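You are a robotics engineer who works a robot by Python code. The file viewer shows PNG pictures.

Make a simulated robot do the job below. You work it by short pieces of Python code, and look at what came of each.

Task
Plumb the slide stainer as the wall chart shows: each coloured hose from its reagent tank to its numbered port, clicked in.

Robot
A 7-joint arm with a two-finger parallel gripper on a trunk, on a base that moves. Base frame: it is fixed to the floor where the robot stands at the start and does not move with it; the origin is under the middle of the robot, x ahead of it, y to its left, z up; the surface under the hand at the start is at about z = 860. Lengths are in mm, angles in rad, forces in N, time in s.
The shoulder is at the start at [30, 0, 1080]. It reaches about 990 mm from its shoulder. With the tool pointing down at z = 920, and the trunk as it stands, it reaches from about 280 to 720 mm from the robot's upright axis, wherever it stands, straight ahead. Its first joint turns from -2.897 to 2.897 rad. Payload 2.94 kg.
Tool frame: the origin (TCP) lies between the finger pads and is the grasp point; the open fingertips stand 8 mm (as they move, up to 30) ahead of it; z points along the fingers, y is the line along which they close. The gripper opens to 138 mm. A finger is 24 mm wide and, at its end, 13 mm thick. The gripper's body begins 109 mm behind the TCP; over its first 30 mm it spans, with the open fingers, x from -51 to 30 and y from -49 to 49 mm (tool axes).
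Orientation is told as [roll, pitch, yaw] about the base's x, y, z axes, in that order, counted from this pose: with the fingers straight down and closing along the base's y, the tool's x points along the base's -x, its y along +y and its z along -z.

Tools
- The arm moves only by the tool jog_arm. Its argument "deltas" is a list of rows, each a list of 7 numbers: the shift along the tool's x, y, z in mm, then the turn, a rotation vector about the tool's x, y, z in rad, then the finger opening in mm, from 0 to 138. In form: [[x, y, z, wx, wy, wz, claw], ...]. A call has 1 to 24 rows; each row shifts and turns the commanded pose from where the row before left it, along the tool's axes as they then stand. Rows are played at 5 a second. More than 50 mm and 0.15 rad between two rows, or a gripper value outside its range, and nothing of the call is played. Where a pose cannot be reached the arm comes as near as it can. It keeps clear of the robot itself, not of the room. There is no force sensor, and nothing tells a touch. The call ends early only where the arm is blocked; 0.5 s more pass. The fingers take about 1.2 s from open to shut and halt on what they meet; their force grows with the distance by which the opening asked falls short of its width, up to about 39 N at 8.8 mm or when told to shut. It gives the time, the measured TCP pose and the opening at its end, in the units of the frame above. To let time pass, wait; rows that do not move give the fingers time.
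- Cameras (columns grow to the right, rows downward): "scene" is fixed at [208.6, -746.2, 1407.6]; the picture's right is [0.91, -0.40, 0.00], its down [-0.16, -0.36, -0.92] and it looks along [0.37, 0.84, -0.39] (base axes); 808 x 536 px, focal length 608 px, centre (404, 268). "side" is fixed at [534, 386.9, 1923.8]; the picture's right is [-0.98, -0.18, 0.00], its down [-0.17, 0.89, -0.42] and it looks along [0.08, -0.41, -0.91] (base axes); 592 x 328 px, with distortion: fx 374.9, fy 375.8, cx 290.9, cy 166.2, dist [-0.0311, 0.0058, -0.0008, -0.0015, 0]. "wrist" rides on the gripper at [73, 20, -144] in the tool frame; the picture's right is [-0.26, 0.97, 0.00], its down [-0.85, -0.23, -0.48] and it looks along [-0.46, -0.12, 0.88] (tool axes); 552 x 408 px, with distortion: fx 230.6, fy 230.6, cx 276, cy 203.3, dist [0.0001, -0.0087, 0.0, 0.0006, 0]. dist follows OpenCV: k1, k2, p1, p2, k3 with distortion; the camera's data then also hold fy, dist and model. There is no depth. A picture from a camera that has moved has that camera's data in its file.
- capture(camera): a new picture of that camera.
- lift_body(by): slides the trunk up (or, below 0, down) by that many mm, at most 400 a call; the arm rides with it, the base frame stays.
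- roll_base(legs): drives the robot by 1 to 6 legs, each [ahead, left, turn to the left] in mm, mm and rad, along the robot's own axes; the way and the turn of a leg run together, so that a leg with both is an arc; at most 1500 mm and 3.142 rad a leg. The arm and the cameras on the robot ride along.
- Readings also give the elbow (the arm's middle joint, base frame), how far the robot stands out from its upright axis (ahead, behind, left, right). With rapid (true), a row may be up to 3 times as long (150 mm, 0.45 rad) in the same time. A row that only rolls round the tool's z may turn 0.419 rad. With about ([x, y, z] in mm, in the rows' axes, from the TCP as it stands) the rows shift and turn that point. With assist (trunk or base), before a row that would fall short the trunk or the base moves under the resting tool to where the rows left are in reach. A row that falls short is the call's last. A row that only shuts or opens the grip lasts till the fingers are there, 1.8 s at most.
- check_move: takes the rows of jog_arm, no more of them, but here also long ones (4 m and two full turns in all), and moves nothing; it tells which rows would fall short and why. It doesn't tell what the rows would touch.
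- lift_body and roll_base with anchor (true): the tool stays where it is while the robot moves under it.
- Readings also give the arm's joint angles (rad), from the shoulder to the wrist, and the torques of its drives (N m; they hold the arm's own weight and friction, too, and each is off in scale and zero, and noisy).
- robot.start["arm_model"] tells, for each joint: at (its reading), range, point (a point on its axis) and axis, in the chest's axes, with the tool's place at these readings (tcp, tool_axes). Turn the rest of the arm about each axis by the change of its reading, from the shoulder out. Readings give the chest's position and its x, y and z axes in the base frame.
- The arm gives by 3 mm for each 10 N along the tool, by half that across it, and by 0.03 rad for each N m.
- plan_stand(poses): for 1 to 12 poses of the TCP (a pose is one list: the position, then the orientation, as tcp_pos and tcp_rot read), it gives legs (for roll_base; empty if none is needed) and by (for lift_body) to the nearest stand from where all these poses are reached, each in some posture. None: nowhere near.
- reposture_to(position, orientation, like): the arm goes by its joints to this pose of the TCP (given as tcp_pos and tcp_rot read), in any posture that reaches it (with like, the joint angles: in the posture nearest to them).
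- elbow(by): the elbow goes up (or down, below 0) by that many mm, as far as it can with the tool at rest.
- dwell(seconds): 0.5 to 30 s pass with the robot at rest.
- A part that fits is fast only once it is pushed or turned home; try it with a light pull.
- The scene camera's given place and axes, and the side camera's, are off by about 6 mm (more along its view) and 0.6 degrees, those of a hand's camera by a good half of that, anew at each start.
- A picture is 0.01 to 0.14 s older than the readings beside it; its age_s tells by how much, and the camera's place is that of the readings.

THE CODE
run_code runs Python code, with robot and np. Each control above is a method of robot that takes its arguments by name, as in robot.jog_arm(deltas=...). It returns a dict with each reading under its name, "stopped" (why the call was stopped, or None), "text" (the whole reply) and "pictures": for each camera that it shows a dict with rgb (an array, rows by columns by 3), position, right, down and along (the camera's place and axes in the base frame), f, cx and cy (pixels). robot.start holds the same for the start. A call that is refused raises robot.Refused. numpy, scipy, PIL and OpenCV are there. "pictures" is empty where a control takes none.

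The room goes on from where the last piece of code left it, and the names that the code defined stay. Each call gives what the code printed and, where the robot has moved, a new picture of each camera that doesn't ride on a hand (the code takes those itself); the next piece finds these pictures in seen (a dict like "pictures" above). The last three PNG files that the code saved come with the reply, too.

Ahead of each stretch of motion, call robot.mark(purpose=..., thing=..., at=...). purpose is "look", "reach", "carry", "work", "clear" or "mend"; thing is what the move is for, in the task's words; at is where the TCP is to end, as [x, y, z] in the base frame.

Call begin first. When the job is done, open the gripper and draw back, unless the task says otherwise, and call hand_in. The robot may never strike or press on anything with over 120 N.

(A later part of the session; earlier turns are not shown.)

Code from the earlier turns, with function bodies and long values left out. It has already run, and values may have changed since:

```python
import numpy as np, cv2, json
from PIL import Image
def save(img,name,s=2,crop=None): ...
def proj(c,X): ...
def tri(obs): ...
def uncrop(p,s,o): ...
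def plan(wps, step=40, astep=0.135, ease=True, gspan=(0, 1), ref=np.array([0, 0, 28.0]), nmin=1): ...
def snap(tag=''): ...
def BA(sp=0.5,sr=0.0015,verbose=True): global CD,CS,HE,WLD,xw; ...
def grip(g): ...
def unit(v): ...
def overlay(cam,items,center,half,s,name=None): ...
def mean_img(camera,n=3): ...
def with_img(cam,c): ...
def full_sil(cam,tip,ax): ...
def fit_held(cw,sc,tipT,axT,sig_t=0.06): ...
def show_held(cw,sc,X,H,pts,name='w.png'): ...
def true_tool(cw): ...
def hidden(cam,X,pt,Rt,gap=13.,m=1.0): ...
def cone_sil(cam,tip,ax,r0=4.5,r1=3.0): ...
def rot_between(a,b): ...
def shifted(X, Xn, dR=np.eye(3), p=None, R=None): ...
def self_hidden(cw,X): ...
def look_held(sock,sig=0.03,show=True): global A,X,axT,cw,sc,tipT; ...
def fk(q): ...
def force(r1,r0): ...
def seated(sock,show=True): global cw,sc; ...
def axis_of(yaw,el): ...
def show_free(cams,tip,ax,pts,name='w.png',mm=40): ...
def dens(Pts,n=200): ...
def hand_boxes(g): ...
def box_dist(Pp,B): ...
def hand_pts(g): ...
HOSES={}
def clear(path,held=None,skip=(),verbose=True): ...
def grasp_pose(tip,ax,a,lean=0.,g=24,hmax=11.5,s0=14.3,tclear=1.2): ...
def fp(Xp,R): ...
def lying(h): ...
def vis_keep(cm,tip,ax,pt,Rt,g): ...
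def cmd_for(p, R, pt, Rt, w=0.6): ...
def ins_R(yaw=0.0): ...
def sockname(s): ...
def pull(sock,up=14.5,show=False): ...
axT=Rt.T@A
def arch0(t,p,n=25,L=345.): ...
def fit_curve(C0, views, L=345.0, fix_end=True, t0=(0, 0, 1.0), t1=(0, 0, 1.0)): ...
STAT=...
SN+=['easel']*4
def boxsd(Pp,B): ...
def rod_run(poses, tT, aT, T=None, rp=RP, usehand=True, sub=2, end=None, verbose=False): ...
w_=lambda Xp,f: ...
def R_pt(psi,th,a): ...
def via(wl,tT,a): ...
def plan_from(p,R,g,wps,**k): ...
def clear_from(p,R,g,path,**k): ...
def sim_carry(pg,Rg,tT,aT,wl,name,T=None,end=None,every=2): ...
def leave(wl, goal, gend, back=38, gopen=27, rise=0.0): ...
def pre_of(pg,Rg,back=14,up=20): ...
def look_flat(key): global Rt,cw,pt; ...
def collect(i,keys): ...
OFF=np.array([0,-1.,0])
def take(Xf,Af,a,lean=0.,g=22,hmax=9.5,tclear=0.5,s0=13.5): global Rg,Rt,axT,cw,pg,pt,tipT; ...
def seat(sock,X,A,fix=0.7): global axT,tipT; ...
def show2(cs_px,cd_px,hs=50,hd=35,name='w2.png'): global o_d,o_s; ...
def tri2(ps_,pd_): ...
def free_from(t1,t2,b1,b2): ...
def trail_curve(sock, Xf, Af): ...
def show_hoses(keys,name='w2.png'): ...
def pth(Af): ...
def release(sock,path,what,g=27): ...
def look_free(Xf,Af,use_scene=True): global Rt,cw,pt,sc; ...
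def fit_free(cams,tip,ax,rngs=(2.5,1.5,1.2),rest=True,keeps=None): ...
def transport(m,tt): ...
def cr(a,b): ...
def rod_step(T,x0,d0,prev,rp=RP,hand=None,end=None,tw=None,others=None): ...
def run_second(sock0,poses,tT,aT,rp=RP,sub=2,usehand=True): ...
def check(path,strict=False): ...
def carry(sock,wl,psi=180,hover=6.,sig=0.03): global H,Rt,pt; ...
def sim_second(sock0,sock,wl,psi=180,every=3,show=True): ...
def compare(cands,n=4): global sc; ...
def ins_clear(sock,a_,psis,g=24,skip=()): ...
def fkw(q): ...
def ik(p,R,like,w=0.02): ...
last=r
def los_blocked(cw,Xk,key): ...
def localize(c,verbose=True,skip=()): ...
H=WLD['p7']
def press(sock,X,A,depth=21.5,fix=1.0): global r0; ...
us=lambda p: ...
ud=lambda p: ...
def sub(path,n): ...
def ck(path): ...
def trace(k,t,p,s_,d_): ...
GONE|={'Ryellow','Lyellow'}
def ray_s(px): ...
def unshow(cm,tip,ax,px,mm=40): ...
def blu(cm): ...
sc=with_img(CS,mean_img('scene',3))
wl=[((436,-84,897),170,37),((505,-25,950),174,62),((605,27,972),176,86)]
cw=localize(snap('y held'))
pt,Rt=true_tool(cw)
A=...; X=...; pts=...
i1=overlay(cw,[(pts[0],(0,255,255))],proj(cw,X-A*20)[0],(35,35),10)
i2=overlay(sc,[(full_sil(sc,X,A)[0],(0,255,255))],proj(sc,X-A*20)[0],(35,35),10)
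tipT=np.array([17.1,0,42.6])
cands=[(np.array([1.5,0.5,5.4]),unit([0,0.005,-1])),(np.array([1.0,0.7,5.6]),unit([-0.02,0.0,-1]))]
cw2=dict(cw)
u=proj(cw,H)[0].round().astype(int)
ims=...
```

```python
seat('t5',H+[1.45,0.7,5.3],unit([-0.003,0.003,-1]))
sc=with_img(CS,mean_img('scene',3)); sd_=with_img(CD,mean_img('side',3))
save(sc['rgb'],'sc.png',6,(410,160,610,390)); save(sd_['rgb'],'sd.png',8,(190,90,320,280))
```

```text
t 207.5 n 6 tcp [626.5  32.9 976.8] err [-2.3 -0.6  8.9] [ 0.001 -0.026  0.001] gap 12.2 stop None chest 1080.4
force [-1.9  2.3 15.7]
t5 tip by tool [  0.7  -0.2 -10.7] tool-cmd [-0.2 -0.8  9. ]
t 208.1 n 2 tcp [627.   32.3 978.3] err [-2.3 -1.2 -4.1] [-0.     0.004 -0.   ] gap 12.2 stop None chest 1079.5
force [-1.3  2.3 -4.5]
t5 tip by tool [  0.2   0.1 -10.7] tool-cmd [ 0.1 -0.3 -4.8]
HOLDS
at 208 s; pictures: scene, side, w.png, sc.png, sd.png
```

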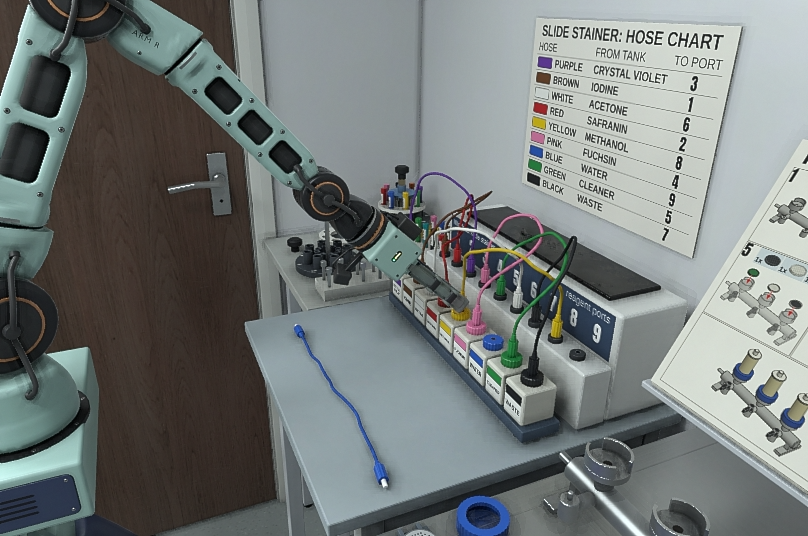

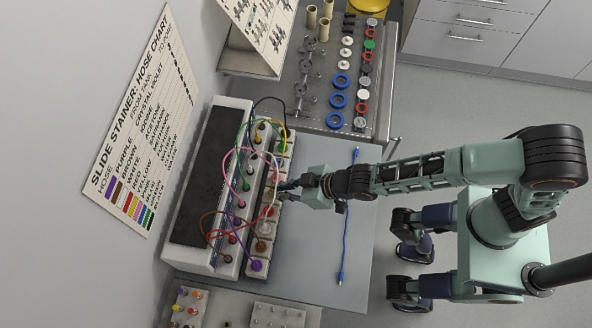

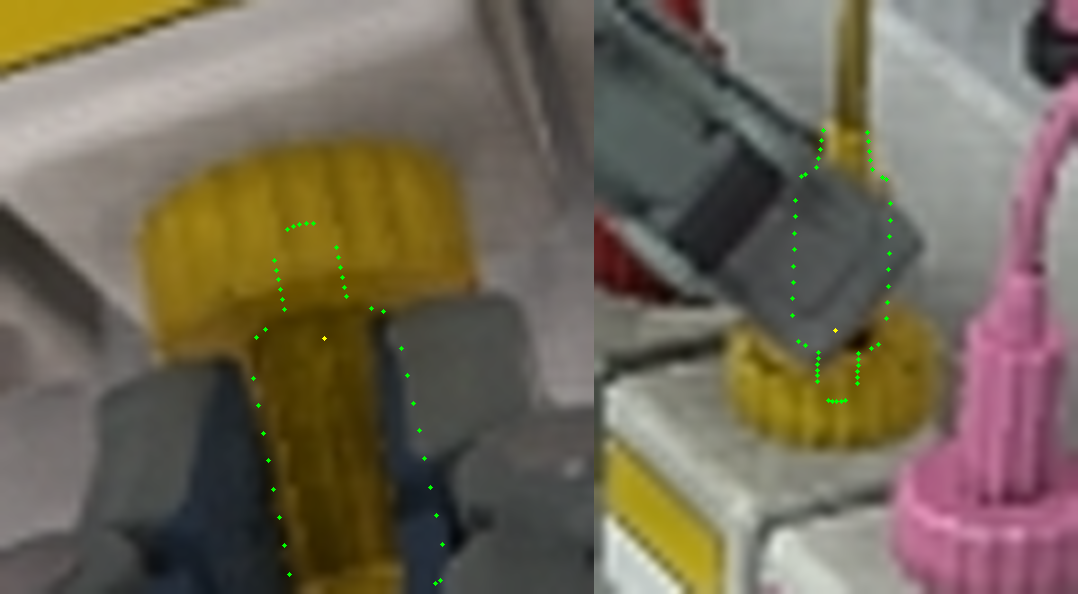

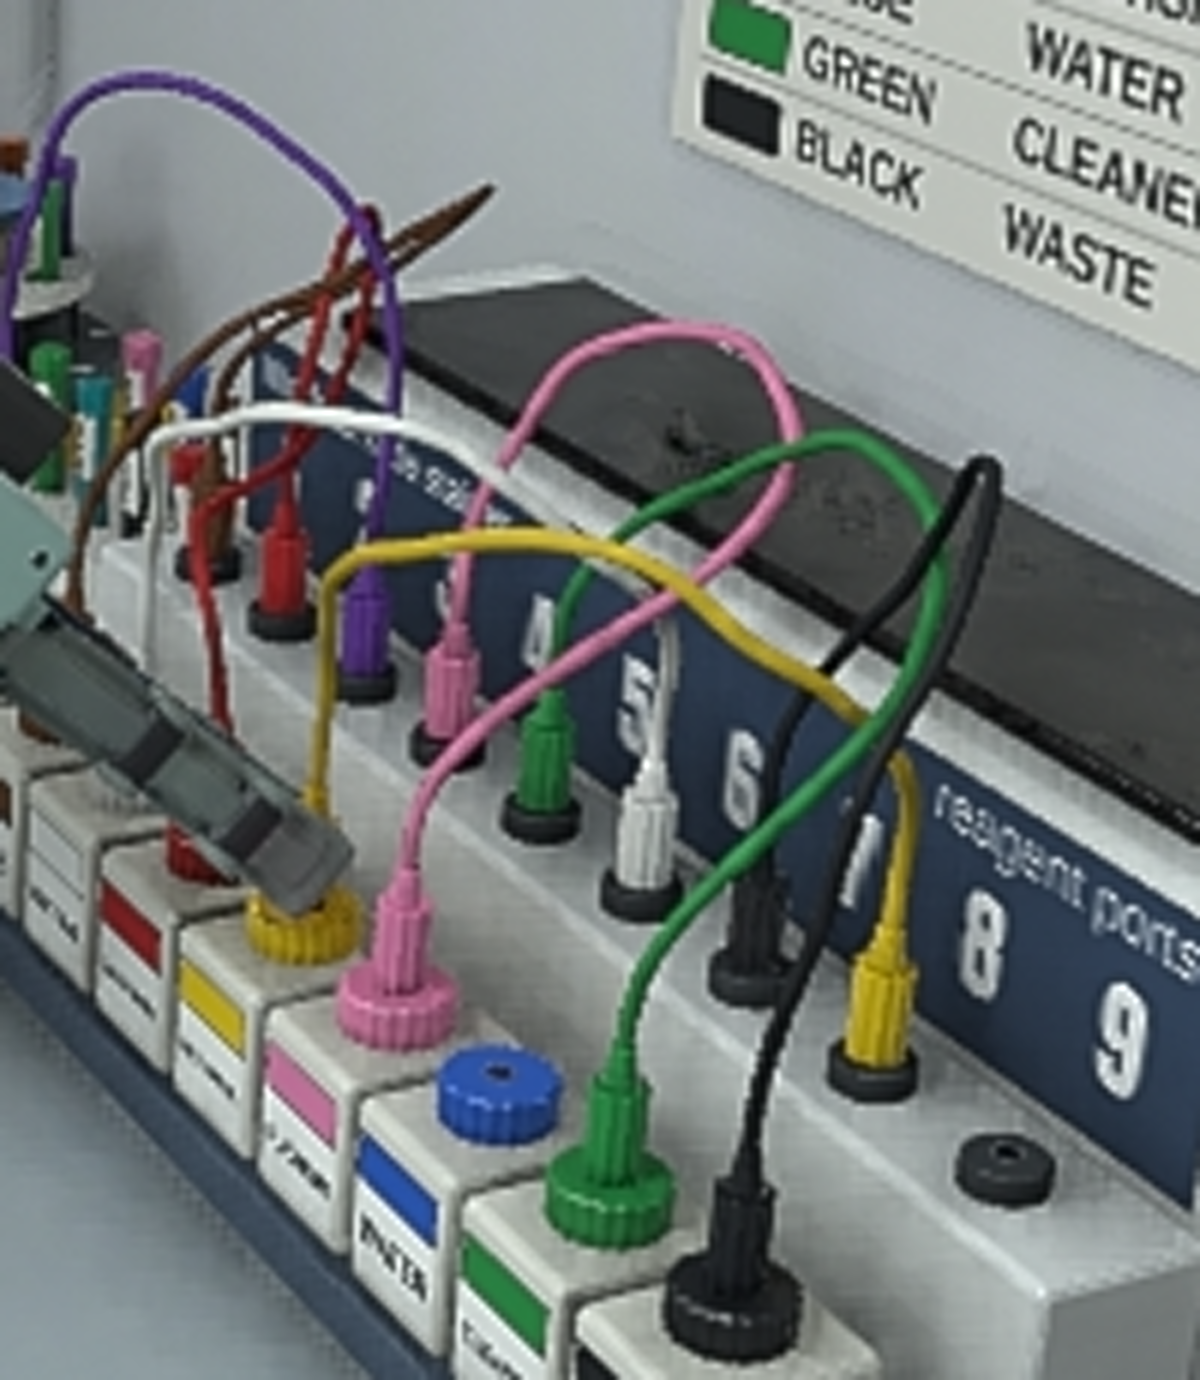

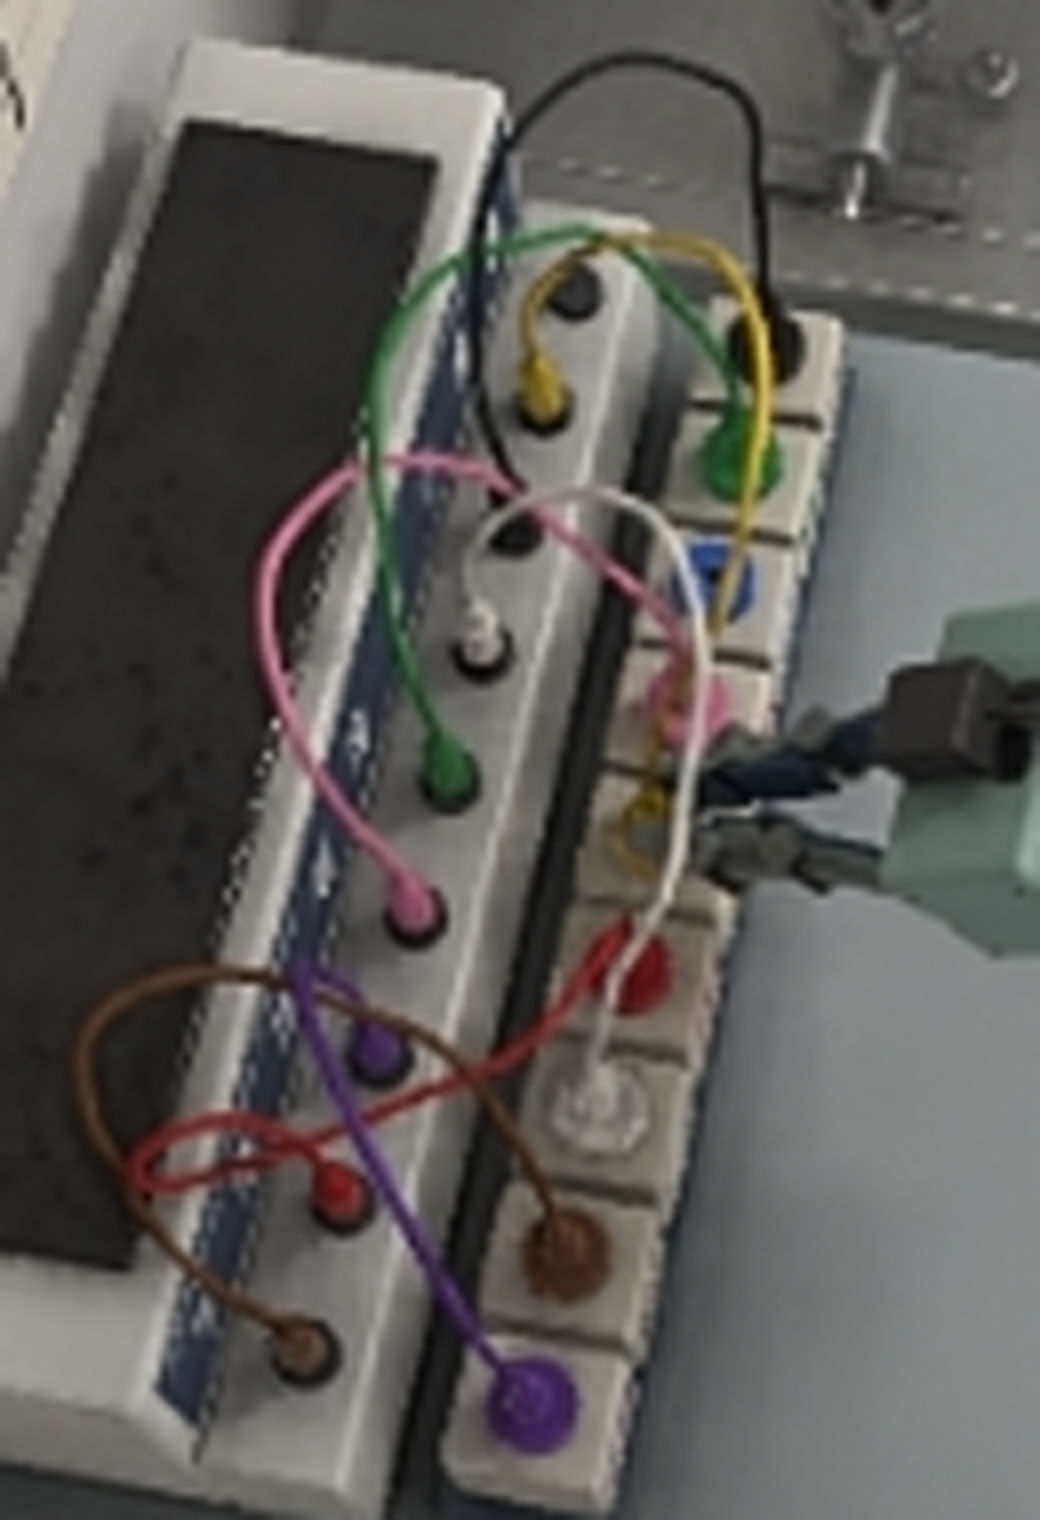

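```python
trace('green','t8','p5',[(622,1040),(637,975),(680,915),(740,860),(800,800),(860,745),(905,680),(935,600),(930,525),(895,465),(845,437),(780,450),(720,478),(655,512),(600,560),(568,615),(555,680)],
 [(742,410),(722,355),(680,300),(635,255),(580,234),(520,242),(460,268),(410,310),(378,370),(370,440),(378,530),(390,610),(410,680),(435,730)])
trace('black','t9','p7',[(750,1150),(762,1075),(790,1000),(822,920),(848,830),(890,740),(935,665),(972,590),(992,520),(988,465),(955,510),(915,575),(860,635),(810,690),(778,750),(765,850)],
 [(765,295),(760,230),(758,160),(745,110),(705,75),(650,58),(595,70),(540,105),(500,160),(480,230),(475,320),(482,405),(502,470)])
trace('yellow','t5','p8',[(315,800),(322,720),(326,630),(335,575),(380,552),(450,546),(530,540),(600,550),(680,580),(750,640),(820,685),(880,740),(910,800),(903,870),(893,930)],
 [(648,780),(668,720),(710,650),(735,580),(752,490),(765,400),(755,310),(715,255),(660,238),(600,245),(550,280),(528,320),(535,355)])
show_hoses(['green','black','yellow'])
for a_ in (40,45,50,55): ins_clear('p9',np.radians(a_),[215,220,225,230,235])
for a_ in (45,52,60): ins_clear('t7',np.radians(a_),[170,180,190])
for key,A0 in (('Rblue',[0,-1.,0]),):
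    Xb,Ab,sd,pts=fit_free([sc,sd_],WLD[key],A0,rngs=(3,2,1.2)); print(key,WLD[key],Xb.round(1),np.round(pth(Ab),1),sd)
show_free([sc,sd_],Xb,Ab,pts); print(WLD['Lblue'], 'Lblue' in GONE)
print(dict(zip(SN,[s.round(0).tolist() for s in STAT])))
```

```text
green [[651.0, -119.0, 981.0], [659.0, -124.0, 1015.0], [680.0, -132.0, 1042.0], [707.0, -130.0, 1064.0], [731.0, -111.0, 1082.0], [745.0, -82.0, 1093.0], [751.0, -47.0, 1092.0], [748.0, -16.0, 1077.0], [738.0, 10.0, 1055.0], [728.0, 27.0, 1027.0]]
black [[651.0, -169.0, 981.0], [652.0, -174.0, 1016.0], [654.0, -181.0, 1050.0], [664.0, -183.0, 1083.0], [686.0, -175.0, 1109.0], [709.0, -153.0, 1123.0], [727.0, -126.0, 1114.0], [734.0, -104.0, 1087.0], [731.0, -85.0, 1058.0], [726.0, -71.0, 1027.0]]
yellow [[651.0, 32.0, 981.0], [647.0, 23.0, 1015.0], [637.0, 6.0, 1044.0], [628.0, -18.0, 1067.0], [626.0, -49.0, 1084.0], [633.0, -80.0, 1096.0], [652.0, -109.0, 1097.0], [678.0, -125.0, 1079.0], [704.0, -129.0, 1056.0], [721.0, -124.0, 1027.0]]
p9 a 40 psi 215  | machine 10 ['black -10(b7,n10)'] | machine 10 ['black -10(b7,n9)']
p9 a 40 psi 220  | machine 9 ['black -6(b7,n7)'] | machine 9 ['black -9(b7,n8)']
p9 a 40 psi 225  | machine 7 ['black -1(b7,n4)'] | machine 7 ['black -5(b7,n4)']
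p9 a 40 psi 230  | machine 6 ['black 2(b8,n0)'] | machine 6 ['black 0(b7,n2)']
p9 a 40 psi 235  | machine 6 ['black 7(b8,n0)'] | machine 6 ['black 4(b7,n0)']
p9 a 45 psi 215  | machine 10 ['black -8(b7,n8)'] | machine 10 ['black -7(b7,n8)']
p9 a 45 psi 220  | machine 9 ['black -5(b7,n4)'] | machine 9 ['black -5(b7,n6)']
p9 a 45 psi 225  | machine 7 ['black 0(b7,n2)'] | machine 7 ['black -3(b7,n2)']
p9 a 45 psi 230  | machine 6 ['black 4(b7,n0)'] | machine 6 ['black 1(b7,n0)']
p9 a 45 psi 235  | machine 6 [] | machine 6 ['black 6(b7,n0)']
p9 a 50 psi 215  | machine 10 ['black -5(b7,n6)'] | machine 10 ['black -5(b6,n9)']
p9 a 50 psi 220  | machine 9 ['black -3(b7,n3)'] | machine 9 ['black -3(b7,n4)']
p9 a 50 psi 225  | machine 7 ['black 1(b7,n0)'] | machine 7 ['black -1(b7,n1)']
p9 a 50 psi 230  | machine 6 ['black 7(b7,n0)'] | machine 6 ['black 4(b7,n0)']
p9 a 50 psi 235  | machine 5 [] | machine 5 []
p9 a 55 psi 215  | machine 10 ['black -2(b6,n4)'] | machine 10 ['black -5(b6,n8)']
p9 a 55 psi 220  | machine 8 ['black 0(b7,n0)'] | machine 8 ['black -1(b6,n3)']
p9 a 55 psi 225  | machine 7 ['black 5(b7,n0)'] | machine 7 ['black 3(b7,n0)']
p9 a 55 psi 230  | machine 6 [] | machine 6 ['black 8(b7,n0)']
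p9 a 55 psi 235  | easel 5 [] | machine 5 []
t7 a 45 psi 170  | cap6 9 [] | cap6 22 []
t7 a 45 psi 180  | cap8 9 [] | cap8 22 []
t7 a 45 psi 190  | cap8 7 [] | cap8 21 []
t7 a 52 psi 170  | cap6 10 [] | cap6 22 []
t7 a 52 psi 180  | cap8 9 [] | cap8 22 []
t7 a 52 psi 190  | cap8 7 [] | cap8 21 []
t7 a 60 psi 170  | cap8 10 [] | cap8 22 []
t7 a 60 psi 180  | cap8 9 [] | cap8 22 []
t7 a 60 psi 190  | cap8 8 [] | cap8 22 []
Rblue [ 423.625 -206.54   867.007] [ 422.3 -205.1  866.8] [262.1   0.6] [0.31 0.01 0.02 0.31 0.72 0.13 0.61]
[422.546 229.233 867.007] True
{'table': [[344.0, -228.0, 700.0], [900.0, 292.0, 860.0]], 'rack': [[618.0, -198.0, 862.0], [684.0, 264.0, 880.0]], 'tanks': [[626.0, -191.0, 862.0], [675.0, 256.0, 935.0]], 'ledge': [[702.0, -208.0, 862.0], [754.0, 274.0, 956.0]], 'machine': [[753.0, -208.0, 862.0], [900.0, 270.0, 1040.0]], 'wall': [[900.0, -900.0, 0.0], [1000.0, 900.0, 2000.0]], 'cap1': [[634.0, 217.0, 930.0], [667.0, 249.0, 948.0]], 'cap2': [[634.0, 167.0, 930.0], [667.0, 199.0, 948.0]], 'cap3': [[634.0, 117.0, 930.0], [667.0, 149.0, 948.0]], 'cap4': [[634.0, 67.0, 930.0], [667.0, 99.0, 948.0]], 'cap5': [[634.0, 17.0, 930.0], [667.0, 49.0, 948.0]], 'cap6': [[634.0, -33.0, 930.0], [667.0, -1.0, 948.0]], 'cap7': [[634.0, -83.0, 930.0], [667.0, -51.0, 948.0]], 'cap8': [[634.0, -133.0, 930.0], [667.0, -101.0, 948.0]], 'cap9': [[634.0, -184.0, 930.0], [667.0, -152.0, 948.0]], 'easel': [[785.0, -900.0, 1160.0], [900.0, -305.0, 1300.0]]}
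at 208 s; pictures: w2.png, w.png
```

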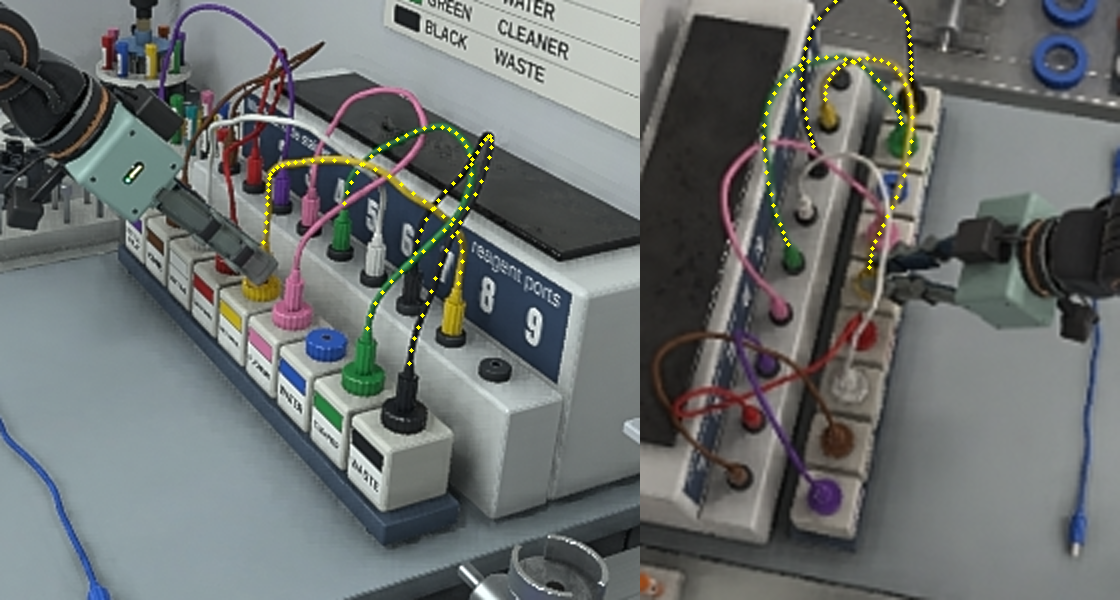

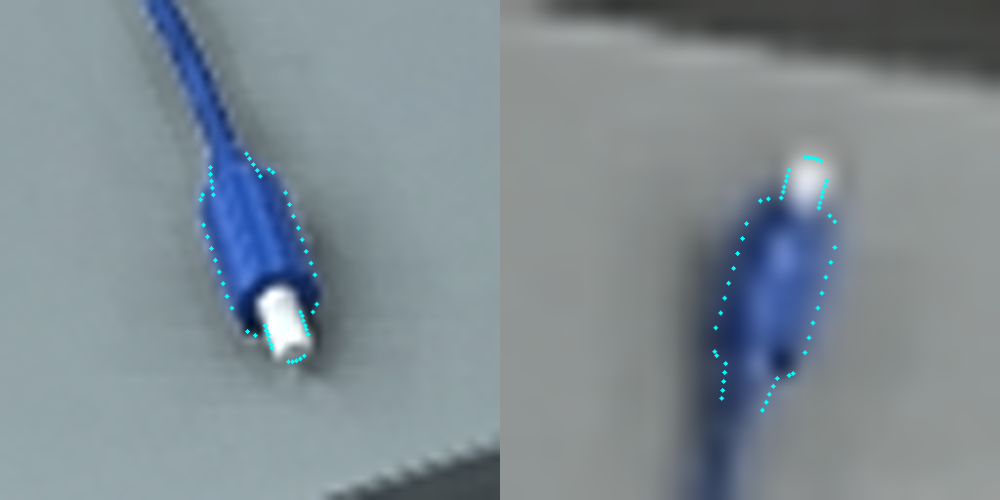

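```python
a=np.radians(52); PS=225
pg,Rg,tT,aT,h=grasp_pose(WLD['Rblue'],axis_of(np.radians(268),0),a,0,g=22,s0=14,hmax=8,tclear=0.3); print(pg,h)
path=leave([((545,5,1010),196,72),((455,-120,960),242,28)],(pre_of(pg,Rg),Rg),22,back=45)
clear(path); check(path)
wl=[((428,-210,890),266,8),((490,-235,975),252,45),((590,-258,1012),235,78),((672,-228,998),PS,90),((711,-183,980),PS,90)]
o,T=sim_carry(pg,Rg,tT,aT,wl+[(WLD['p9']+[0,0,6],PS,90)],'blue')
cpath=plan_from(pg,Rg,0,via(wl+[(WLD['p9']+[0,0,6],PS,90)],tT,a)); cpath+=[(cpath[-1][0]-[0,0,27],cpath[-1][1],0)]
print(ck(sub(path,12)+[(pg,Rg,0)]+sub(cpath,12)[1:]))
print([(n,s.round(0).tolist()) for n,s in zip(SN,STAT) if n=='easel'])
ie=[i for i,n in enumerate(SN) if n=='easel']
print([int(box_dist(q+hand_pts(24)@Q.T,STAT)[:,ie].min()) for q,Q,g in cpath])
print([ (q+hand_pts(24)@Q.T)[:,2].min().round() for q,Q,g in cpath])
save(sc['rgb'],'sc.png',3,(480,130,808,536)); save(sd_['rgb'],'sd.png',5,(190,0,420,170))
```

```text
[ 425.02  -166.609  889.514] 6.000000000000007
 static: 15 37 64 79 90 100 107 114 119 124 123 114 105 96 84 70 54 37 31
 hoses: 10 20 39 54 67 77 86 94 99 94 90 87 87 88 77 62 47 28 22
19 every row is in reach
 static: 7(table) 26 47 65 82 98 110 121 122 122 115 94 64 43 35 19 12 -4(ledge)
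 hoses: 143 131 127 127 129 127 125 123 115 105 95 83 55 32 16 9(black:6) 4(black:7) 5(black:7)
0 [ 424. -207.  867.] far tip [439. 230. 867.] [0.03 1.   0.04] top [439. 228. 867.] []
2 [ 431. -212.  898.] far tip [438. 219. 868.] [0.01 1.   0.04] top [ 436. -147.  908.] []
4 [ 450. -221.  934.] far tip [437. 191. 867.] [-0.12  0.99  0.01] top [ 460. -157.  958.] []
6 [ 477. -231.  965.] far tip [444. 152. 865.] [-0.23  0.97 -0.09] top [ 490. -174. 1002.] []
8 [ 507. -241.  986.] far tip [459. 108. 862.] [-0.32  0.9  -0.29] top [ 525. -174. 1036.] []
10 [ 544. -254. 1005.] far tip [484.  56. 862.] [-0.38  0.83 -0.41] top [ 560. -195. 1066.] []
12 [ 593. -258. 1012.] far tip [508.  18. 861.] [-0.42  0.73 -0.54] top [ 599. -213. 1084.] []
14 [ 667. -231.  999.] far tip [512.  12. 861.] [-0.47  0.69 -0.55] top [ 651. -202. 1077.] [(13, 'black')]
16 [ 716. -177.  976.] far tip [511.  11. 861.] [-0.82  0.35 -0.45] top [ 692. -134. 1062.] [(1, 'yellow'), (3, 'green')]
18 [ 724. -169.  952.] far tip [511.  11. 862.] [-0.9   0.2  -0.39] top [ 704. -122. 1043.] [(1, 'yellow'), (13, 'green'), (16, 'pink')]
every row is in reach
[('easel', [[695.0, -900.0, 995.0], [900.0, -305.0, 1030.0]]), ('easel', [[720.0, -900.0, 1030.0], [900.0, -305.0, 1090.0]]), ('easel', [[750.0, -900.0, 1090.0], [900.0, -305.0, 1160.0]]), ('easel', [[785.0, -900.0, 1160.0], [900.0, -305.0, 1300.0]])]
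[273, 256, 239, 225, 211, 196, 181, 164, 146, 128, 109, 88, 59, 37, 39, 42, 35, 28]
[np.float64(874.0), np.float64(898.0), np.float64(920.0), np.float64(942.0), np.float64(962.0), np.float64(979.0), np.float64(991.0), np.float64(1002.0), np.float64(1012.0), np.float64(1020.0), np.float64(1026.0), np.float64(1027.0), np.float64(1021.0), np.float64(1013.0), np.float64(1003.0), np.float64(990.0), np.float64(983.0), np.float64(956.0)]
at 208 s; pictures: scene, side, sc.png, sd.png
```

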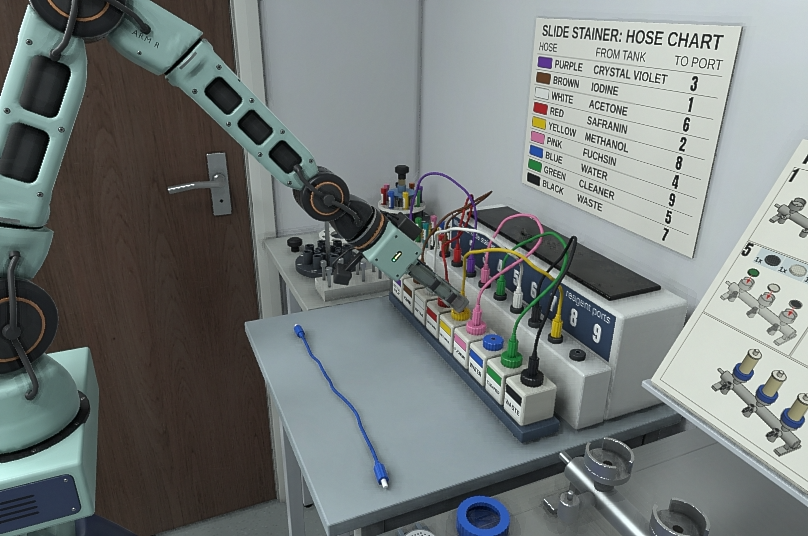

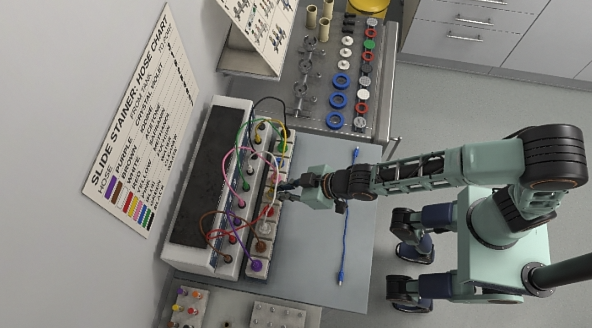

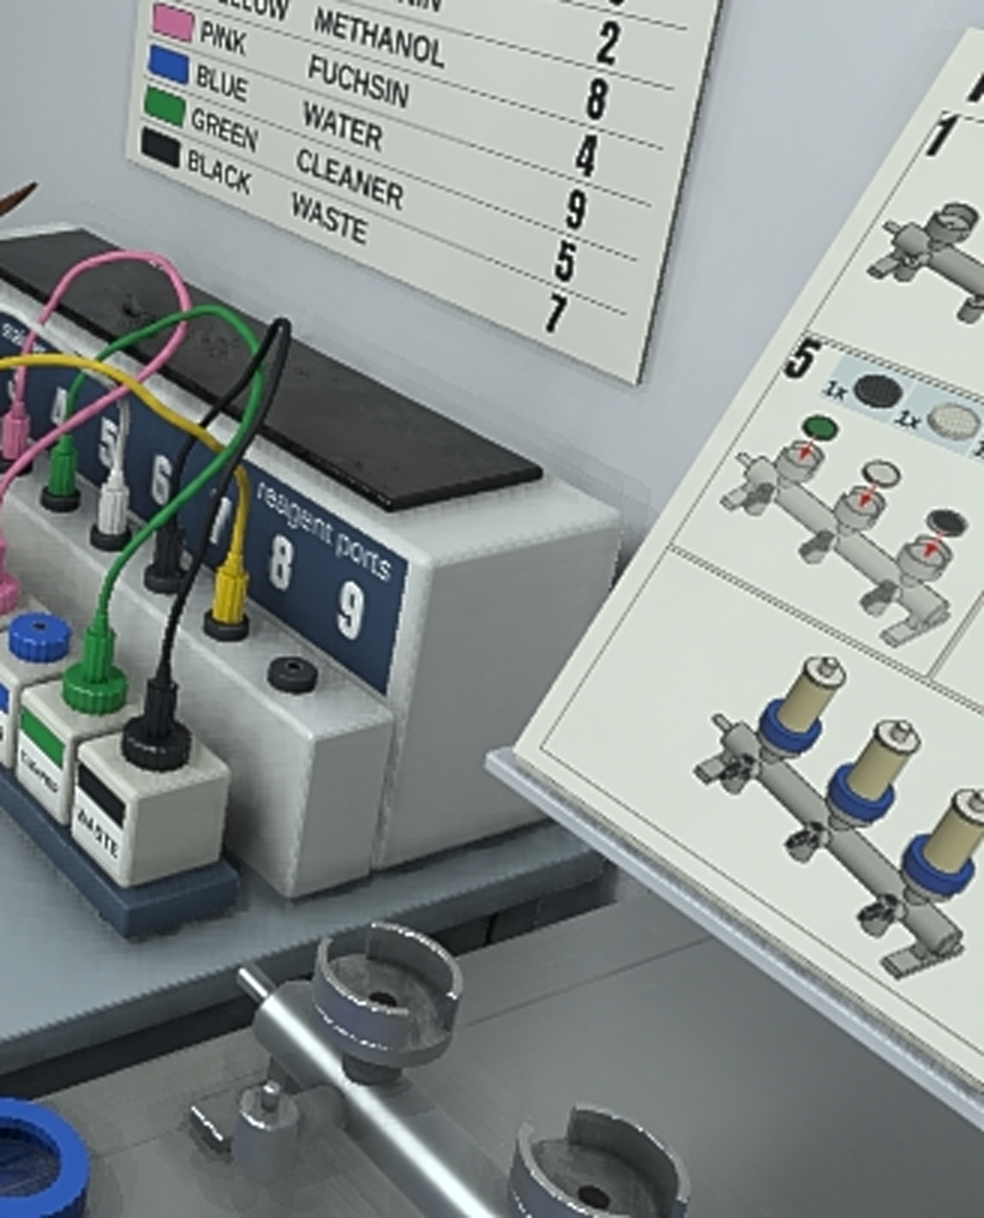

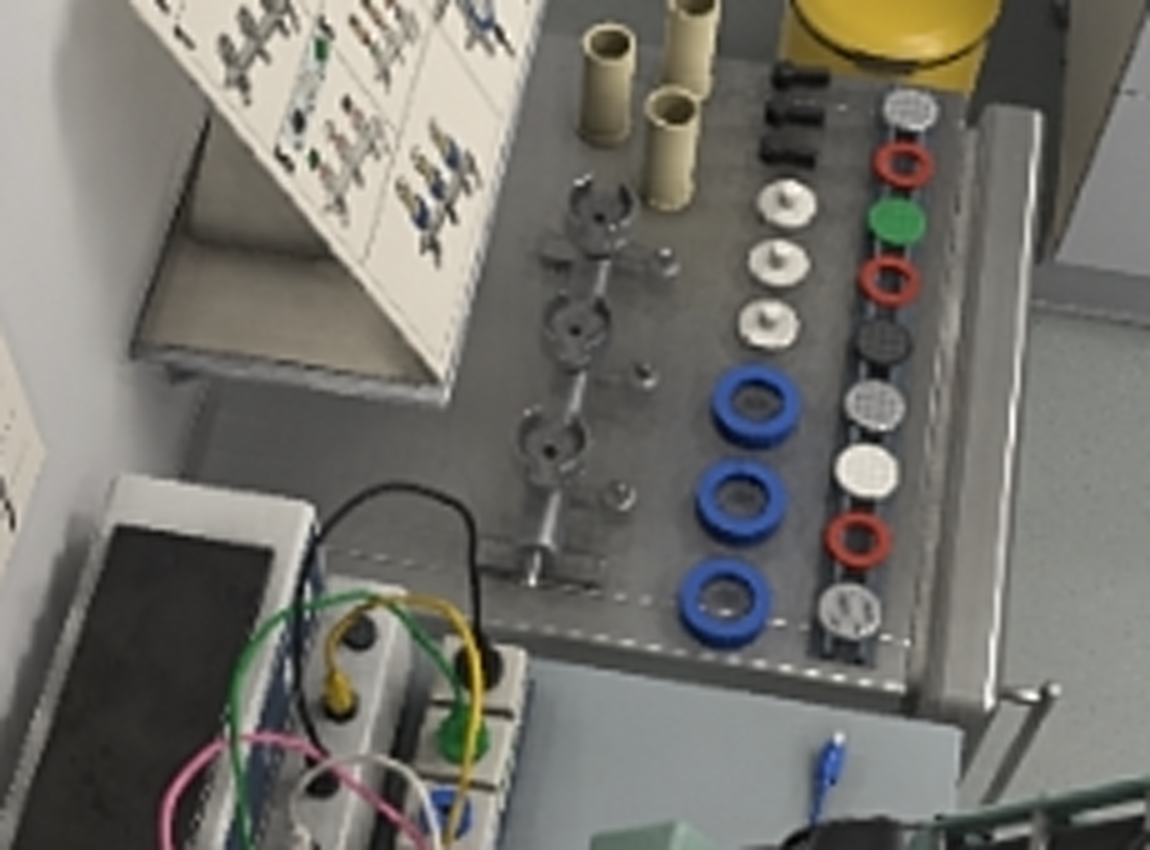

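```python
print('manifold cup',tri([(sc,uncrop((388,975),3,(480,130))),(sd_,uncrop((552,432),5,(190,0)))]))
check(path,True)
release('t5',path,"blue hose's plug"); print(last['joint angles'])
CUR='blue'
Xf,Af=look_flat('Rblue')
```

```text
manifold cup [ 634.    -340.669  950.407]
19 every row is in reach
t 208.9 n 1 tcp [628.3  31.2 980.5] err [-1.  -2.3 -1.9] [-0.003 -0.002 -0.   ] gap 27.7 stop None chest 1079.9
t 213.2 n 19 tcp [ 423.6 -158.6  918.7] err [-1.7 -1.6 -1.8] [-0.001 -0.004 -0.004] gap 22.4 stop None chest 1079.9
[-0.358, 0.421, -0.386, 2.133, -0.75, 0.799, -0.946]
no landmarks
Rblue [ 420.598 -205.138  867.007] moved [-3.   1.4  0. ] [-0.146 -0.989  0.   ] med 0.16 tool-cmd [-1.8 -2.3 -2.9]
at 213 s; pictures: scene, side, w.png
```

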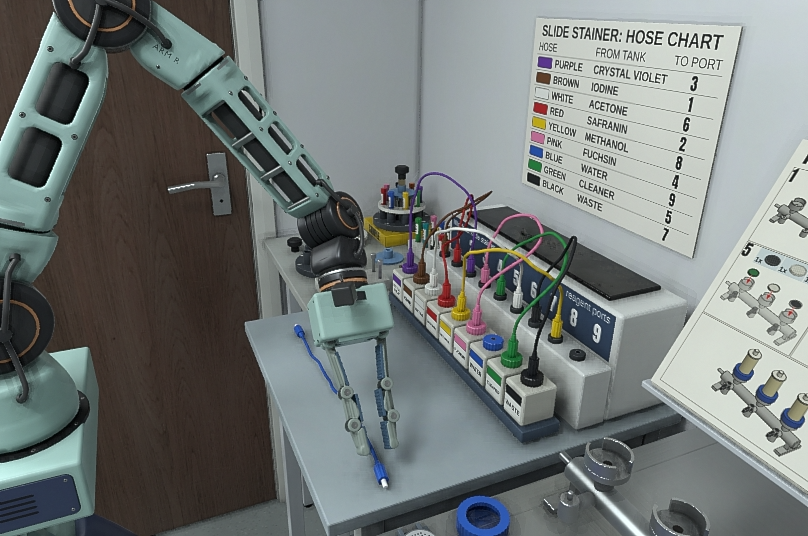

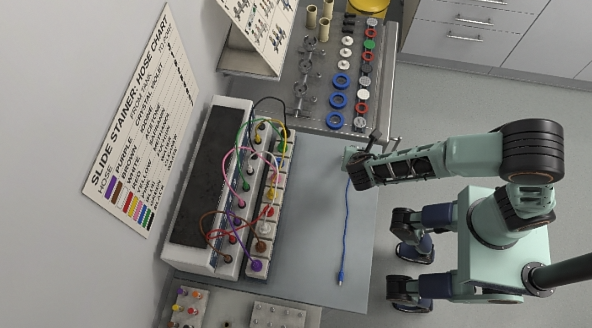

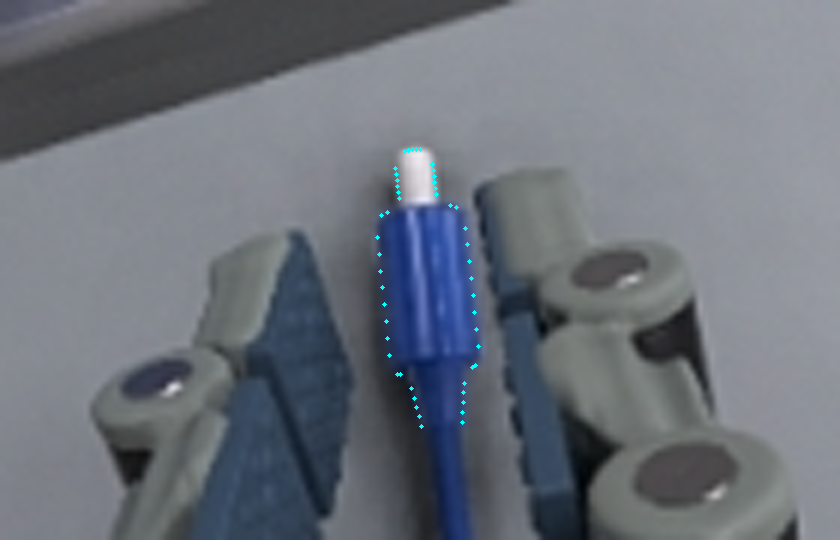

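```python
Af=axis_of(np.radians(262.3),0)
take(Xf,Af,a,g=22,hmax=8,tclear=0.5,s0=14); print(last['joint angles'],last['finger_gap'])
GONE|={'Rblue','Lblue'}; HOSES.pop('blue',None)
MAN=np.array([[[580,-900,800],[670,-290,957.]]])
wl=[((425,-209,890),261,8),((490,-235,975),250,45),((590,-258,1012),235,78),((672,-228,998),PS,90),((711,-183,980),PS,90)]
path=plan([(p-OFF,R,g) for p,R,g in via(wl+[(WLD['p9']+[0,0,6],PS,90)],tipT,np.arctan2(axT[0],axT[2]))]); clear(path,held=tipT); check(path)
print([int(box_dist(q+hand_pts(24)@Q.T,MAN).min()) for q,Q,g in path+[(path[-1][0]-[0,0,20],path[-1][1],0)]])
print([int(box_dist(q+hand_pts(24)@Q.T,STAT)[:,ie].min()) for q,Q,g in path+[(path[-1][0]-[0,0,20],path[-1][1],0)]])
```

```text
h 5.8
 static: 17 3(table)
 hoses: 139 127
t 214.9 n 1 tcp [ 425.5 -164.7  891. ] err [-1.7 -1.1 -0.8] [-0.005  0.002  0.002] gap 12.9 stop None chest 1079.9
no landmarks
in hand [17.4  0.9 41.9] [0.784 0.004 0.62 ] planned [17.5  0.  42.5]
slip [-0.18 -0.05 -0.1  -0.   -0.  ]
[-0.326, 0.524, -0.38, 2.079, -0.696, 0.791, -0.904] 12.9
 static: 10(table) 29 50 70 87 103 116 121 121 118 98 69 45 36 19 11(machine)
 hoses: 128 121 121 124 128 124 125 118 108 97 85 59 33 16 9(black:6) 3(black:7)
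16 every row is in reach
[159, 148, 134, 120, 108, 95, 83, 74, 69, 70, 71, 68, 67, 76, 63, 56, 36]
[267, 251, 235, 221, 205, 190, 172, 154, 134, 114, 93, 63, 39, 40, 43, 35, 28]
at 215 s; pictures: scene, side, w.png
```

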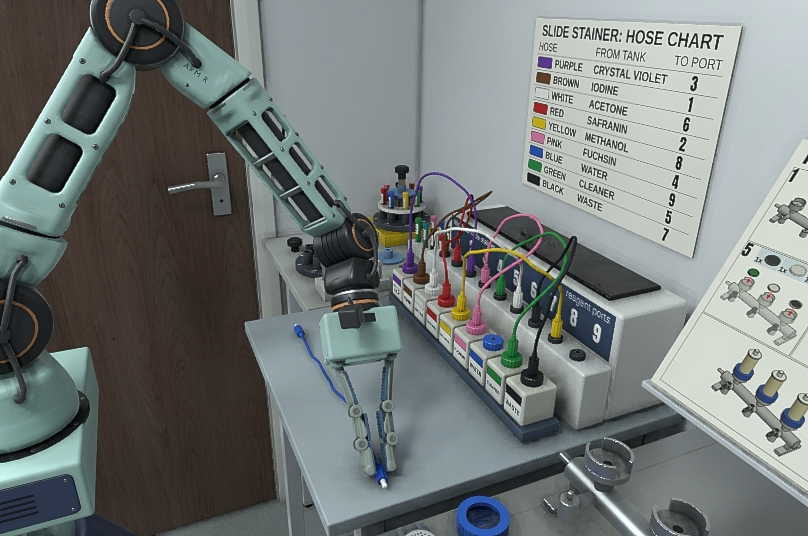

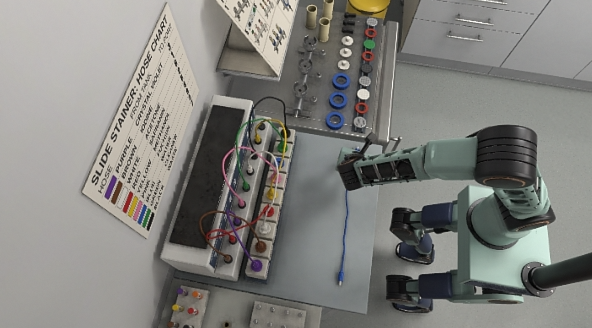

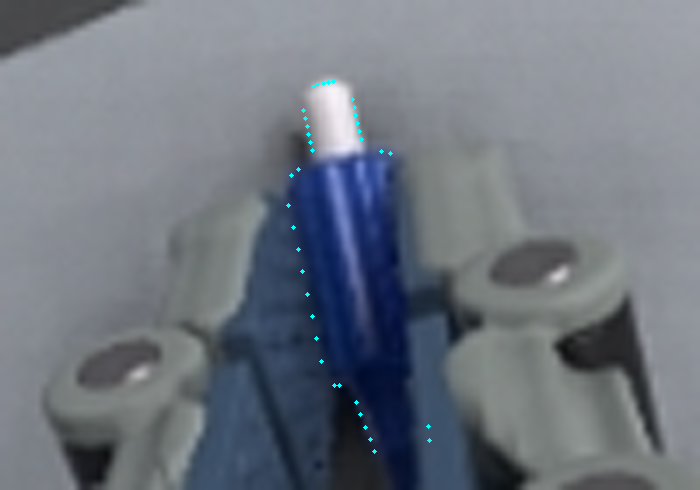

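```python
carry('p9',wl,psi=PS,sig=0.02)
sd_=with_img(CD,mean_img('side',6))
overlay(sd_,[(full_sil(sd_,X,A)[0],(0,255,255)),([H],(255,255,0))],proj(sd_,H+[0,0,20])[0],(22,22),16,'w2.png'); save(cw['rgb'],'cw.png',2)
```

```text
static: 10(table) 29 50 70 87 103 116 121 121 118 98 69 45 36 19 11(machine)
 hoses: 128 121 121 124 128 124 125 118 108 97 85 59 33 16 9(black:6) 3(black:7)
16 every row is in reach
t 218.6 n 16 tcp [ 706.4 -186.7 1006.4] err [-1.7 -3.3 -2.5] [ 0.001 -0.     0.   ] gap 12.4 stop None chest 1079.3
[0.588, 0.846, 0.033, 1.162, 0.979, 1.129, -1.798]
loc t7:0.0 p9:0.0 [ 0.647 -0.537 -0.062  0.    -0.    -0.001]
p9 tip-hole [ 0.84 -2.06  3.81] axis [-0.003  0.002 -1.   ] slip [-0.17 -0.17  0.52  0.    0.  ] sd [0.65 0.02] tool-cmd [ 1.1 -2.6 -2.3]
by grasp [ 1.16 -1.65  3.64] [-0.001 -0.    -1.   ]
at 220 s; pictures: scene, side, w.png, w2.png, cw.png
```

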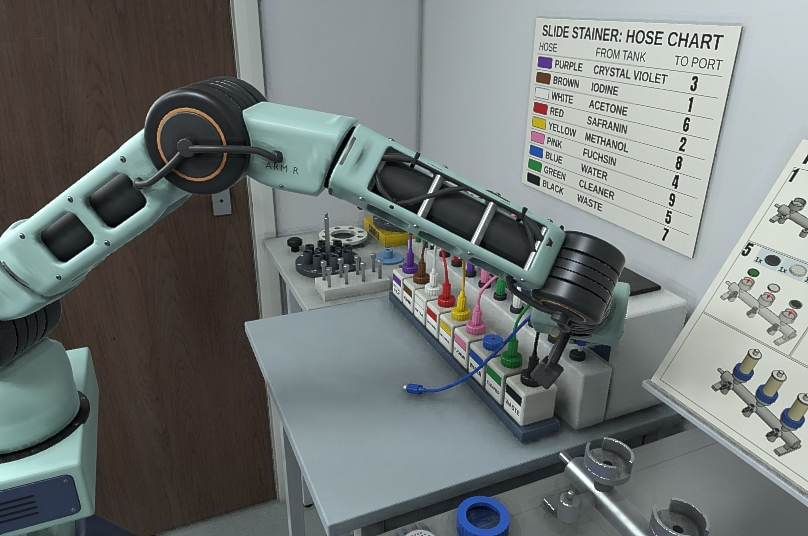

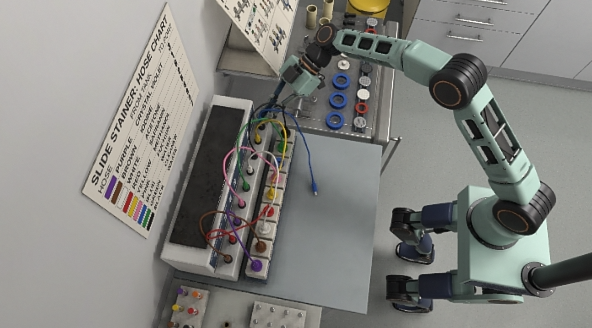

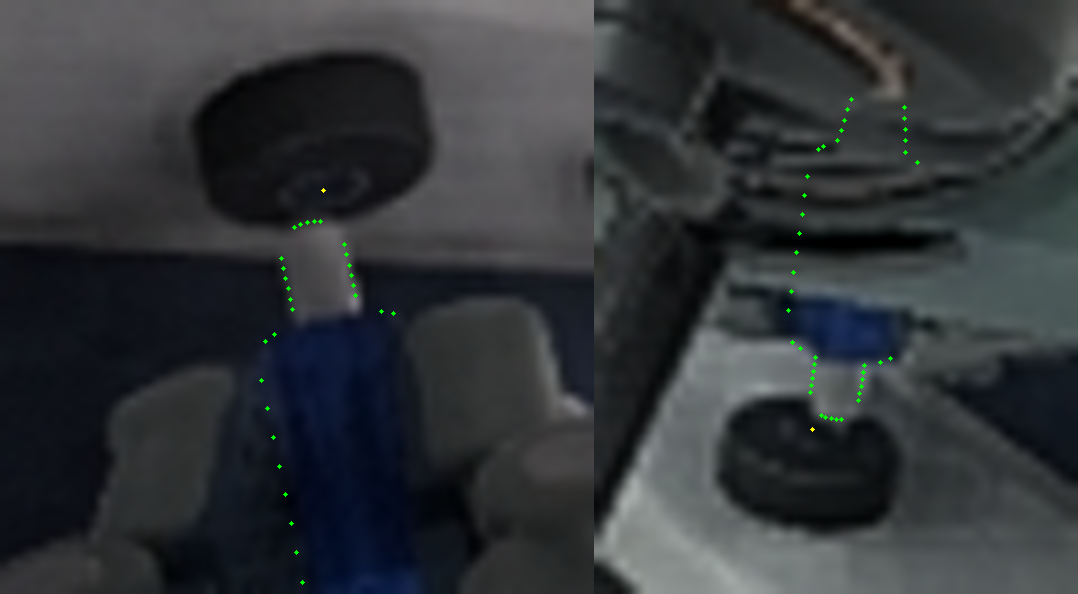

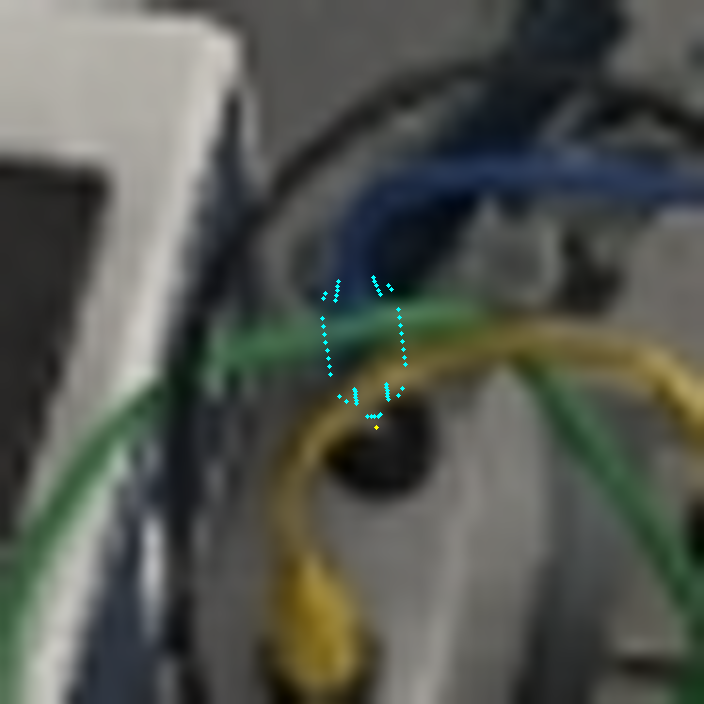

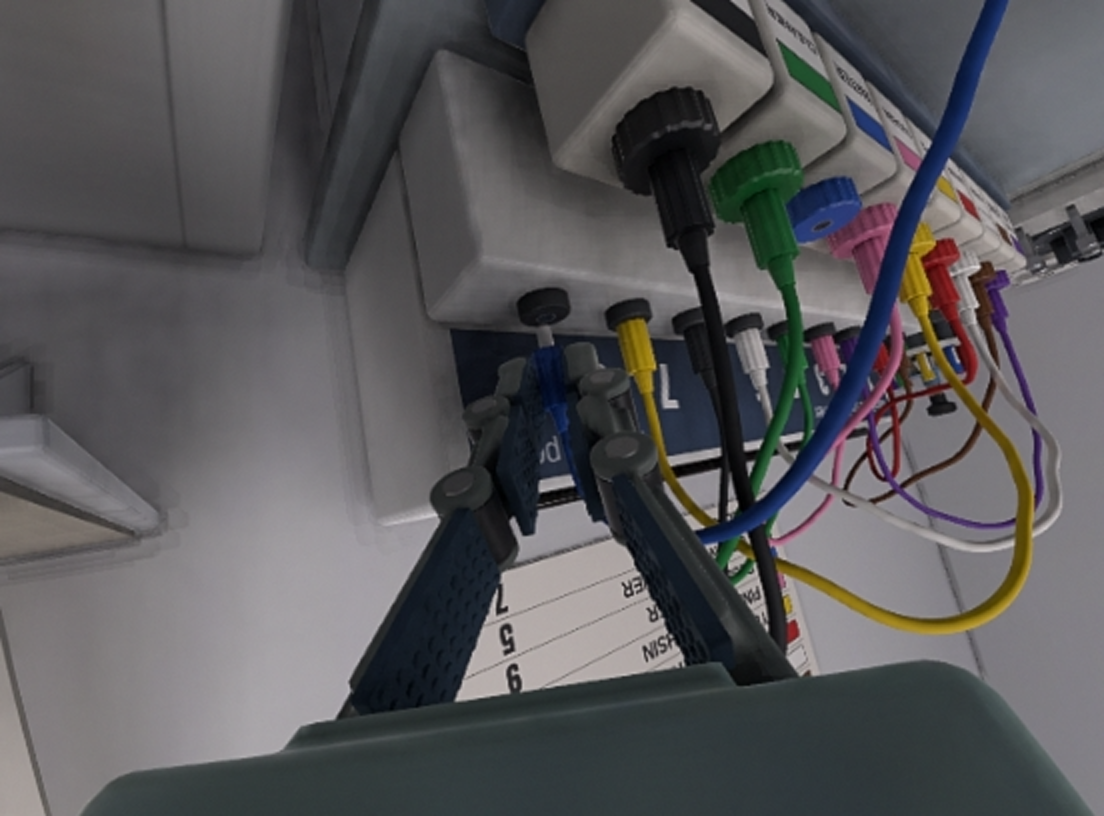

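```python
seat('p9',H+[1.25,-1.65,3.65],unit([0,0,-1]))
sc=with_img(CS,mean_img('scene',3)); sd_=with_img(CD,mean_img('side',3)); show2((425,385),(312,178))
```

```text
t 221.0 n 6 tcp [ 704.4 -184.8  991.8] err [-1.9 -3.1  8. ] [ 0.007 -0.02  -0.005] gap 12.4 stop None chest 1079.7
force [ 1.2 -2.3 15. ]
p9 tip by tool [ -0.5  -0.1 -10.3] tool-cmd [ 0.6 -2.9  8.4]
t 221.7 n 2 tcp [ 705.7 -183.8  994. ] err [-1.1 -2.1 -4.3] [-0.004  0.005 -0.005] gap 12.4 stop None chest 1078.0
force [ 2.3 -1.7 -6. ]
p9 tip by tool [ -0.8  -0.1 -10.3] tool-cmd [ 0.6 -2.4 -5.5]
HOLDS
at 222 s; pictures: scene, side, w.png, w2.png
```

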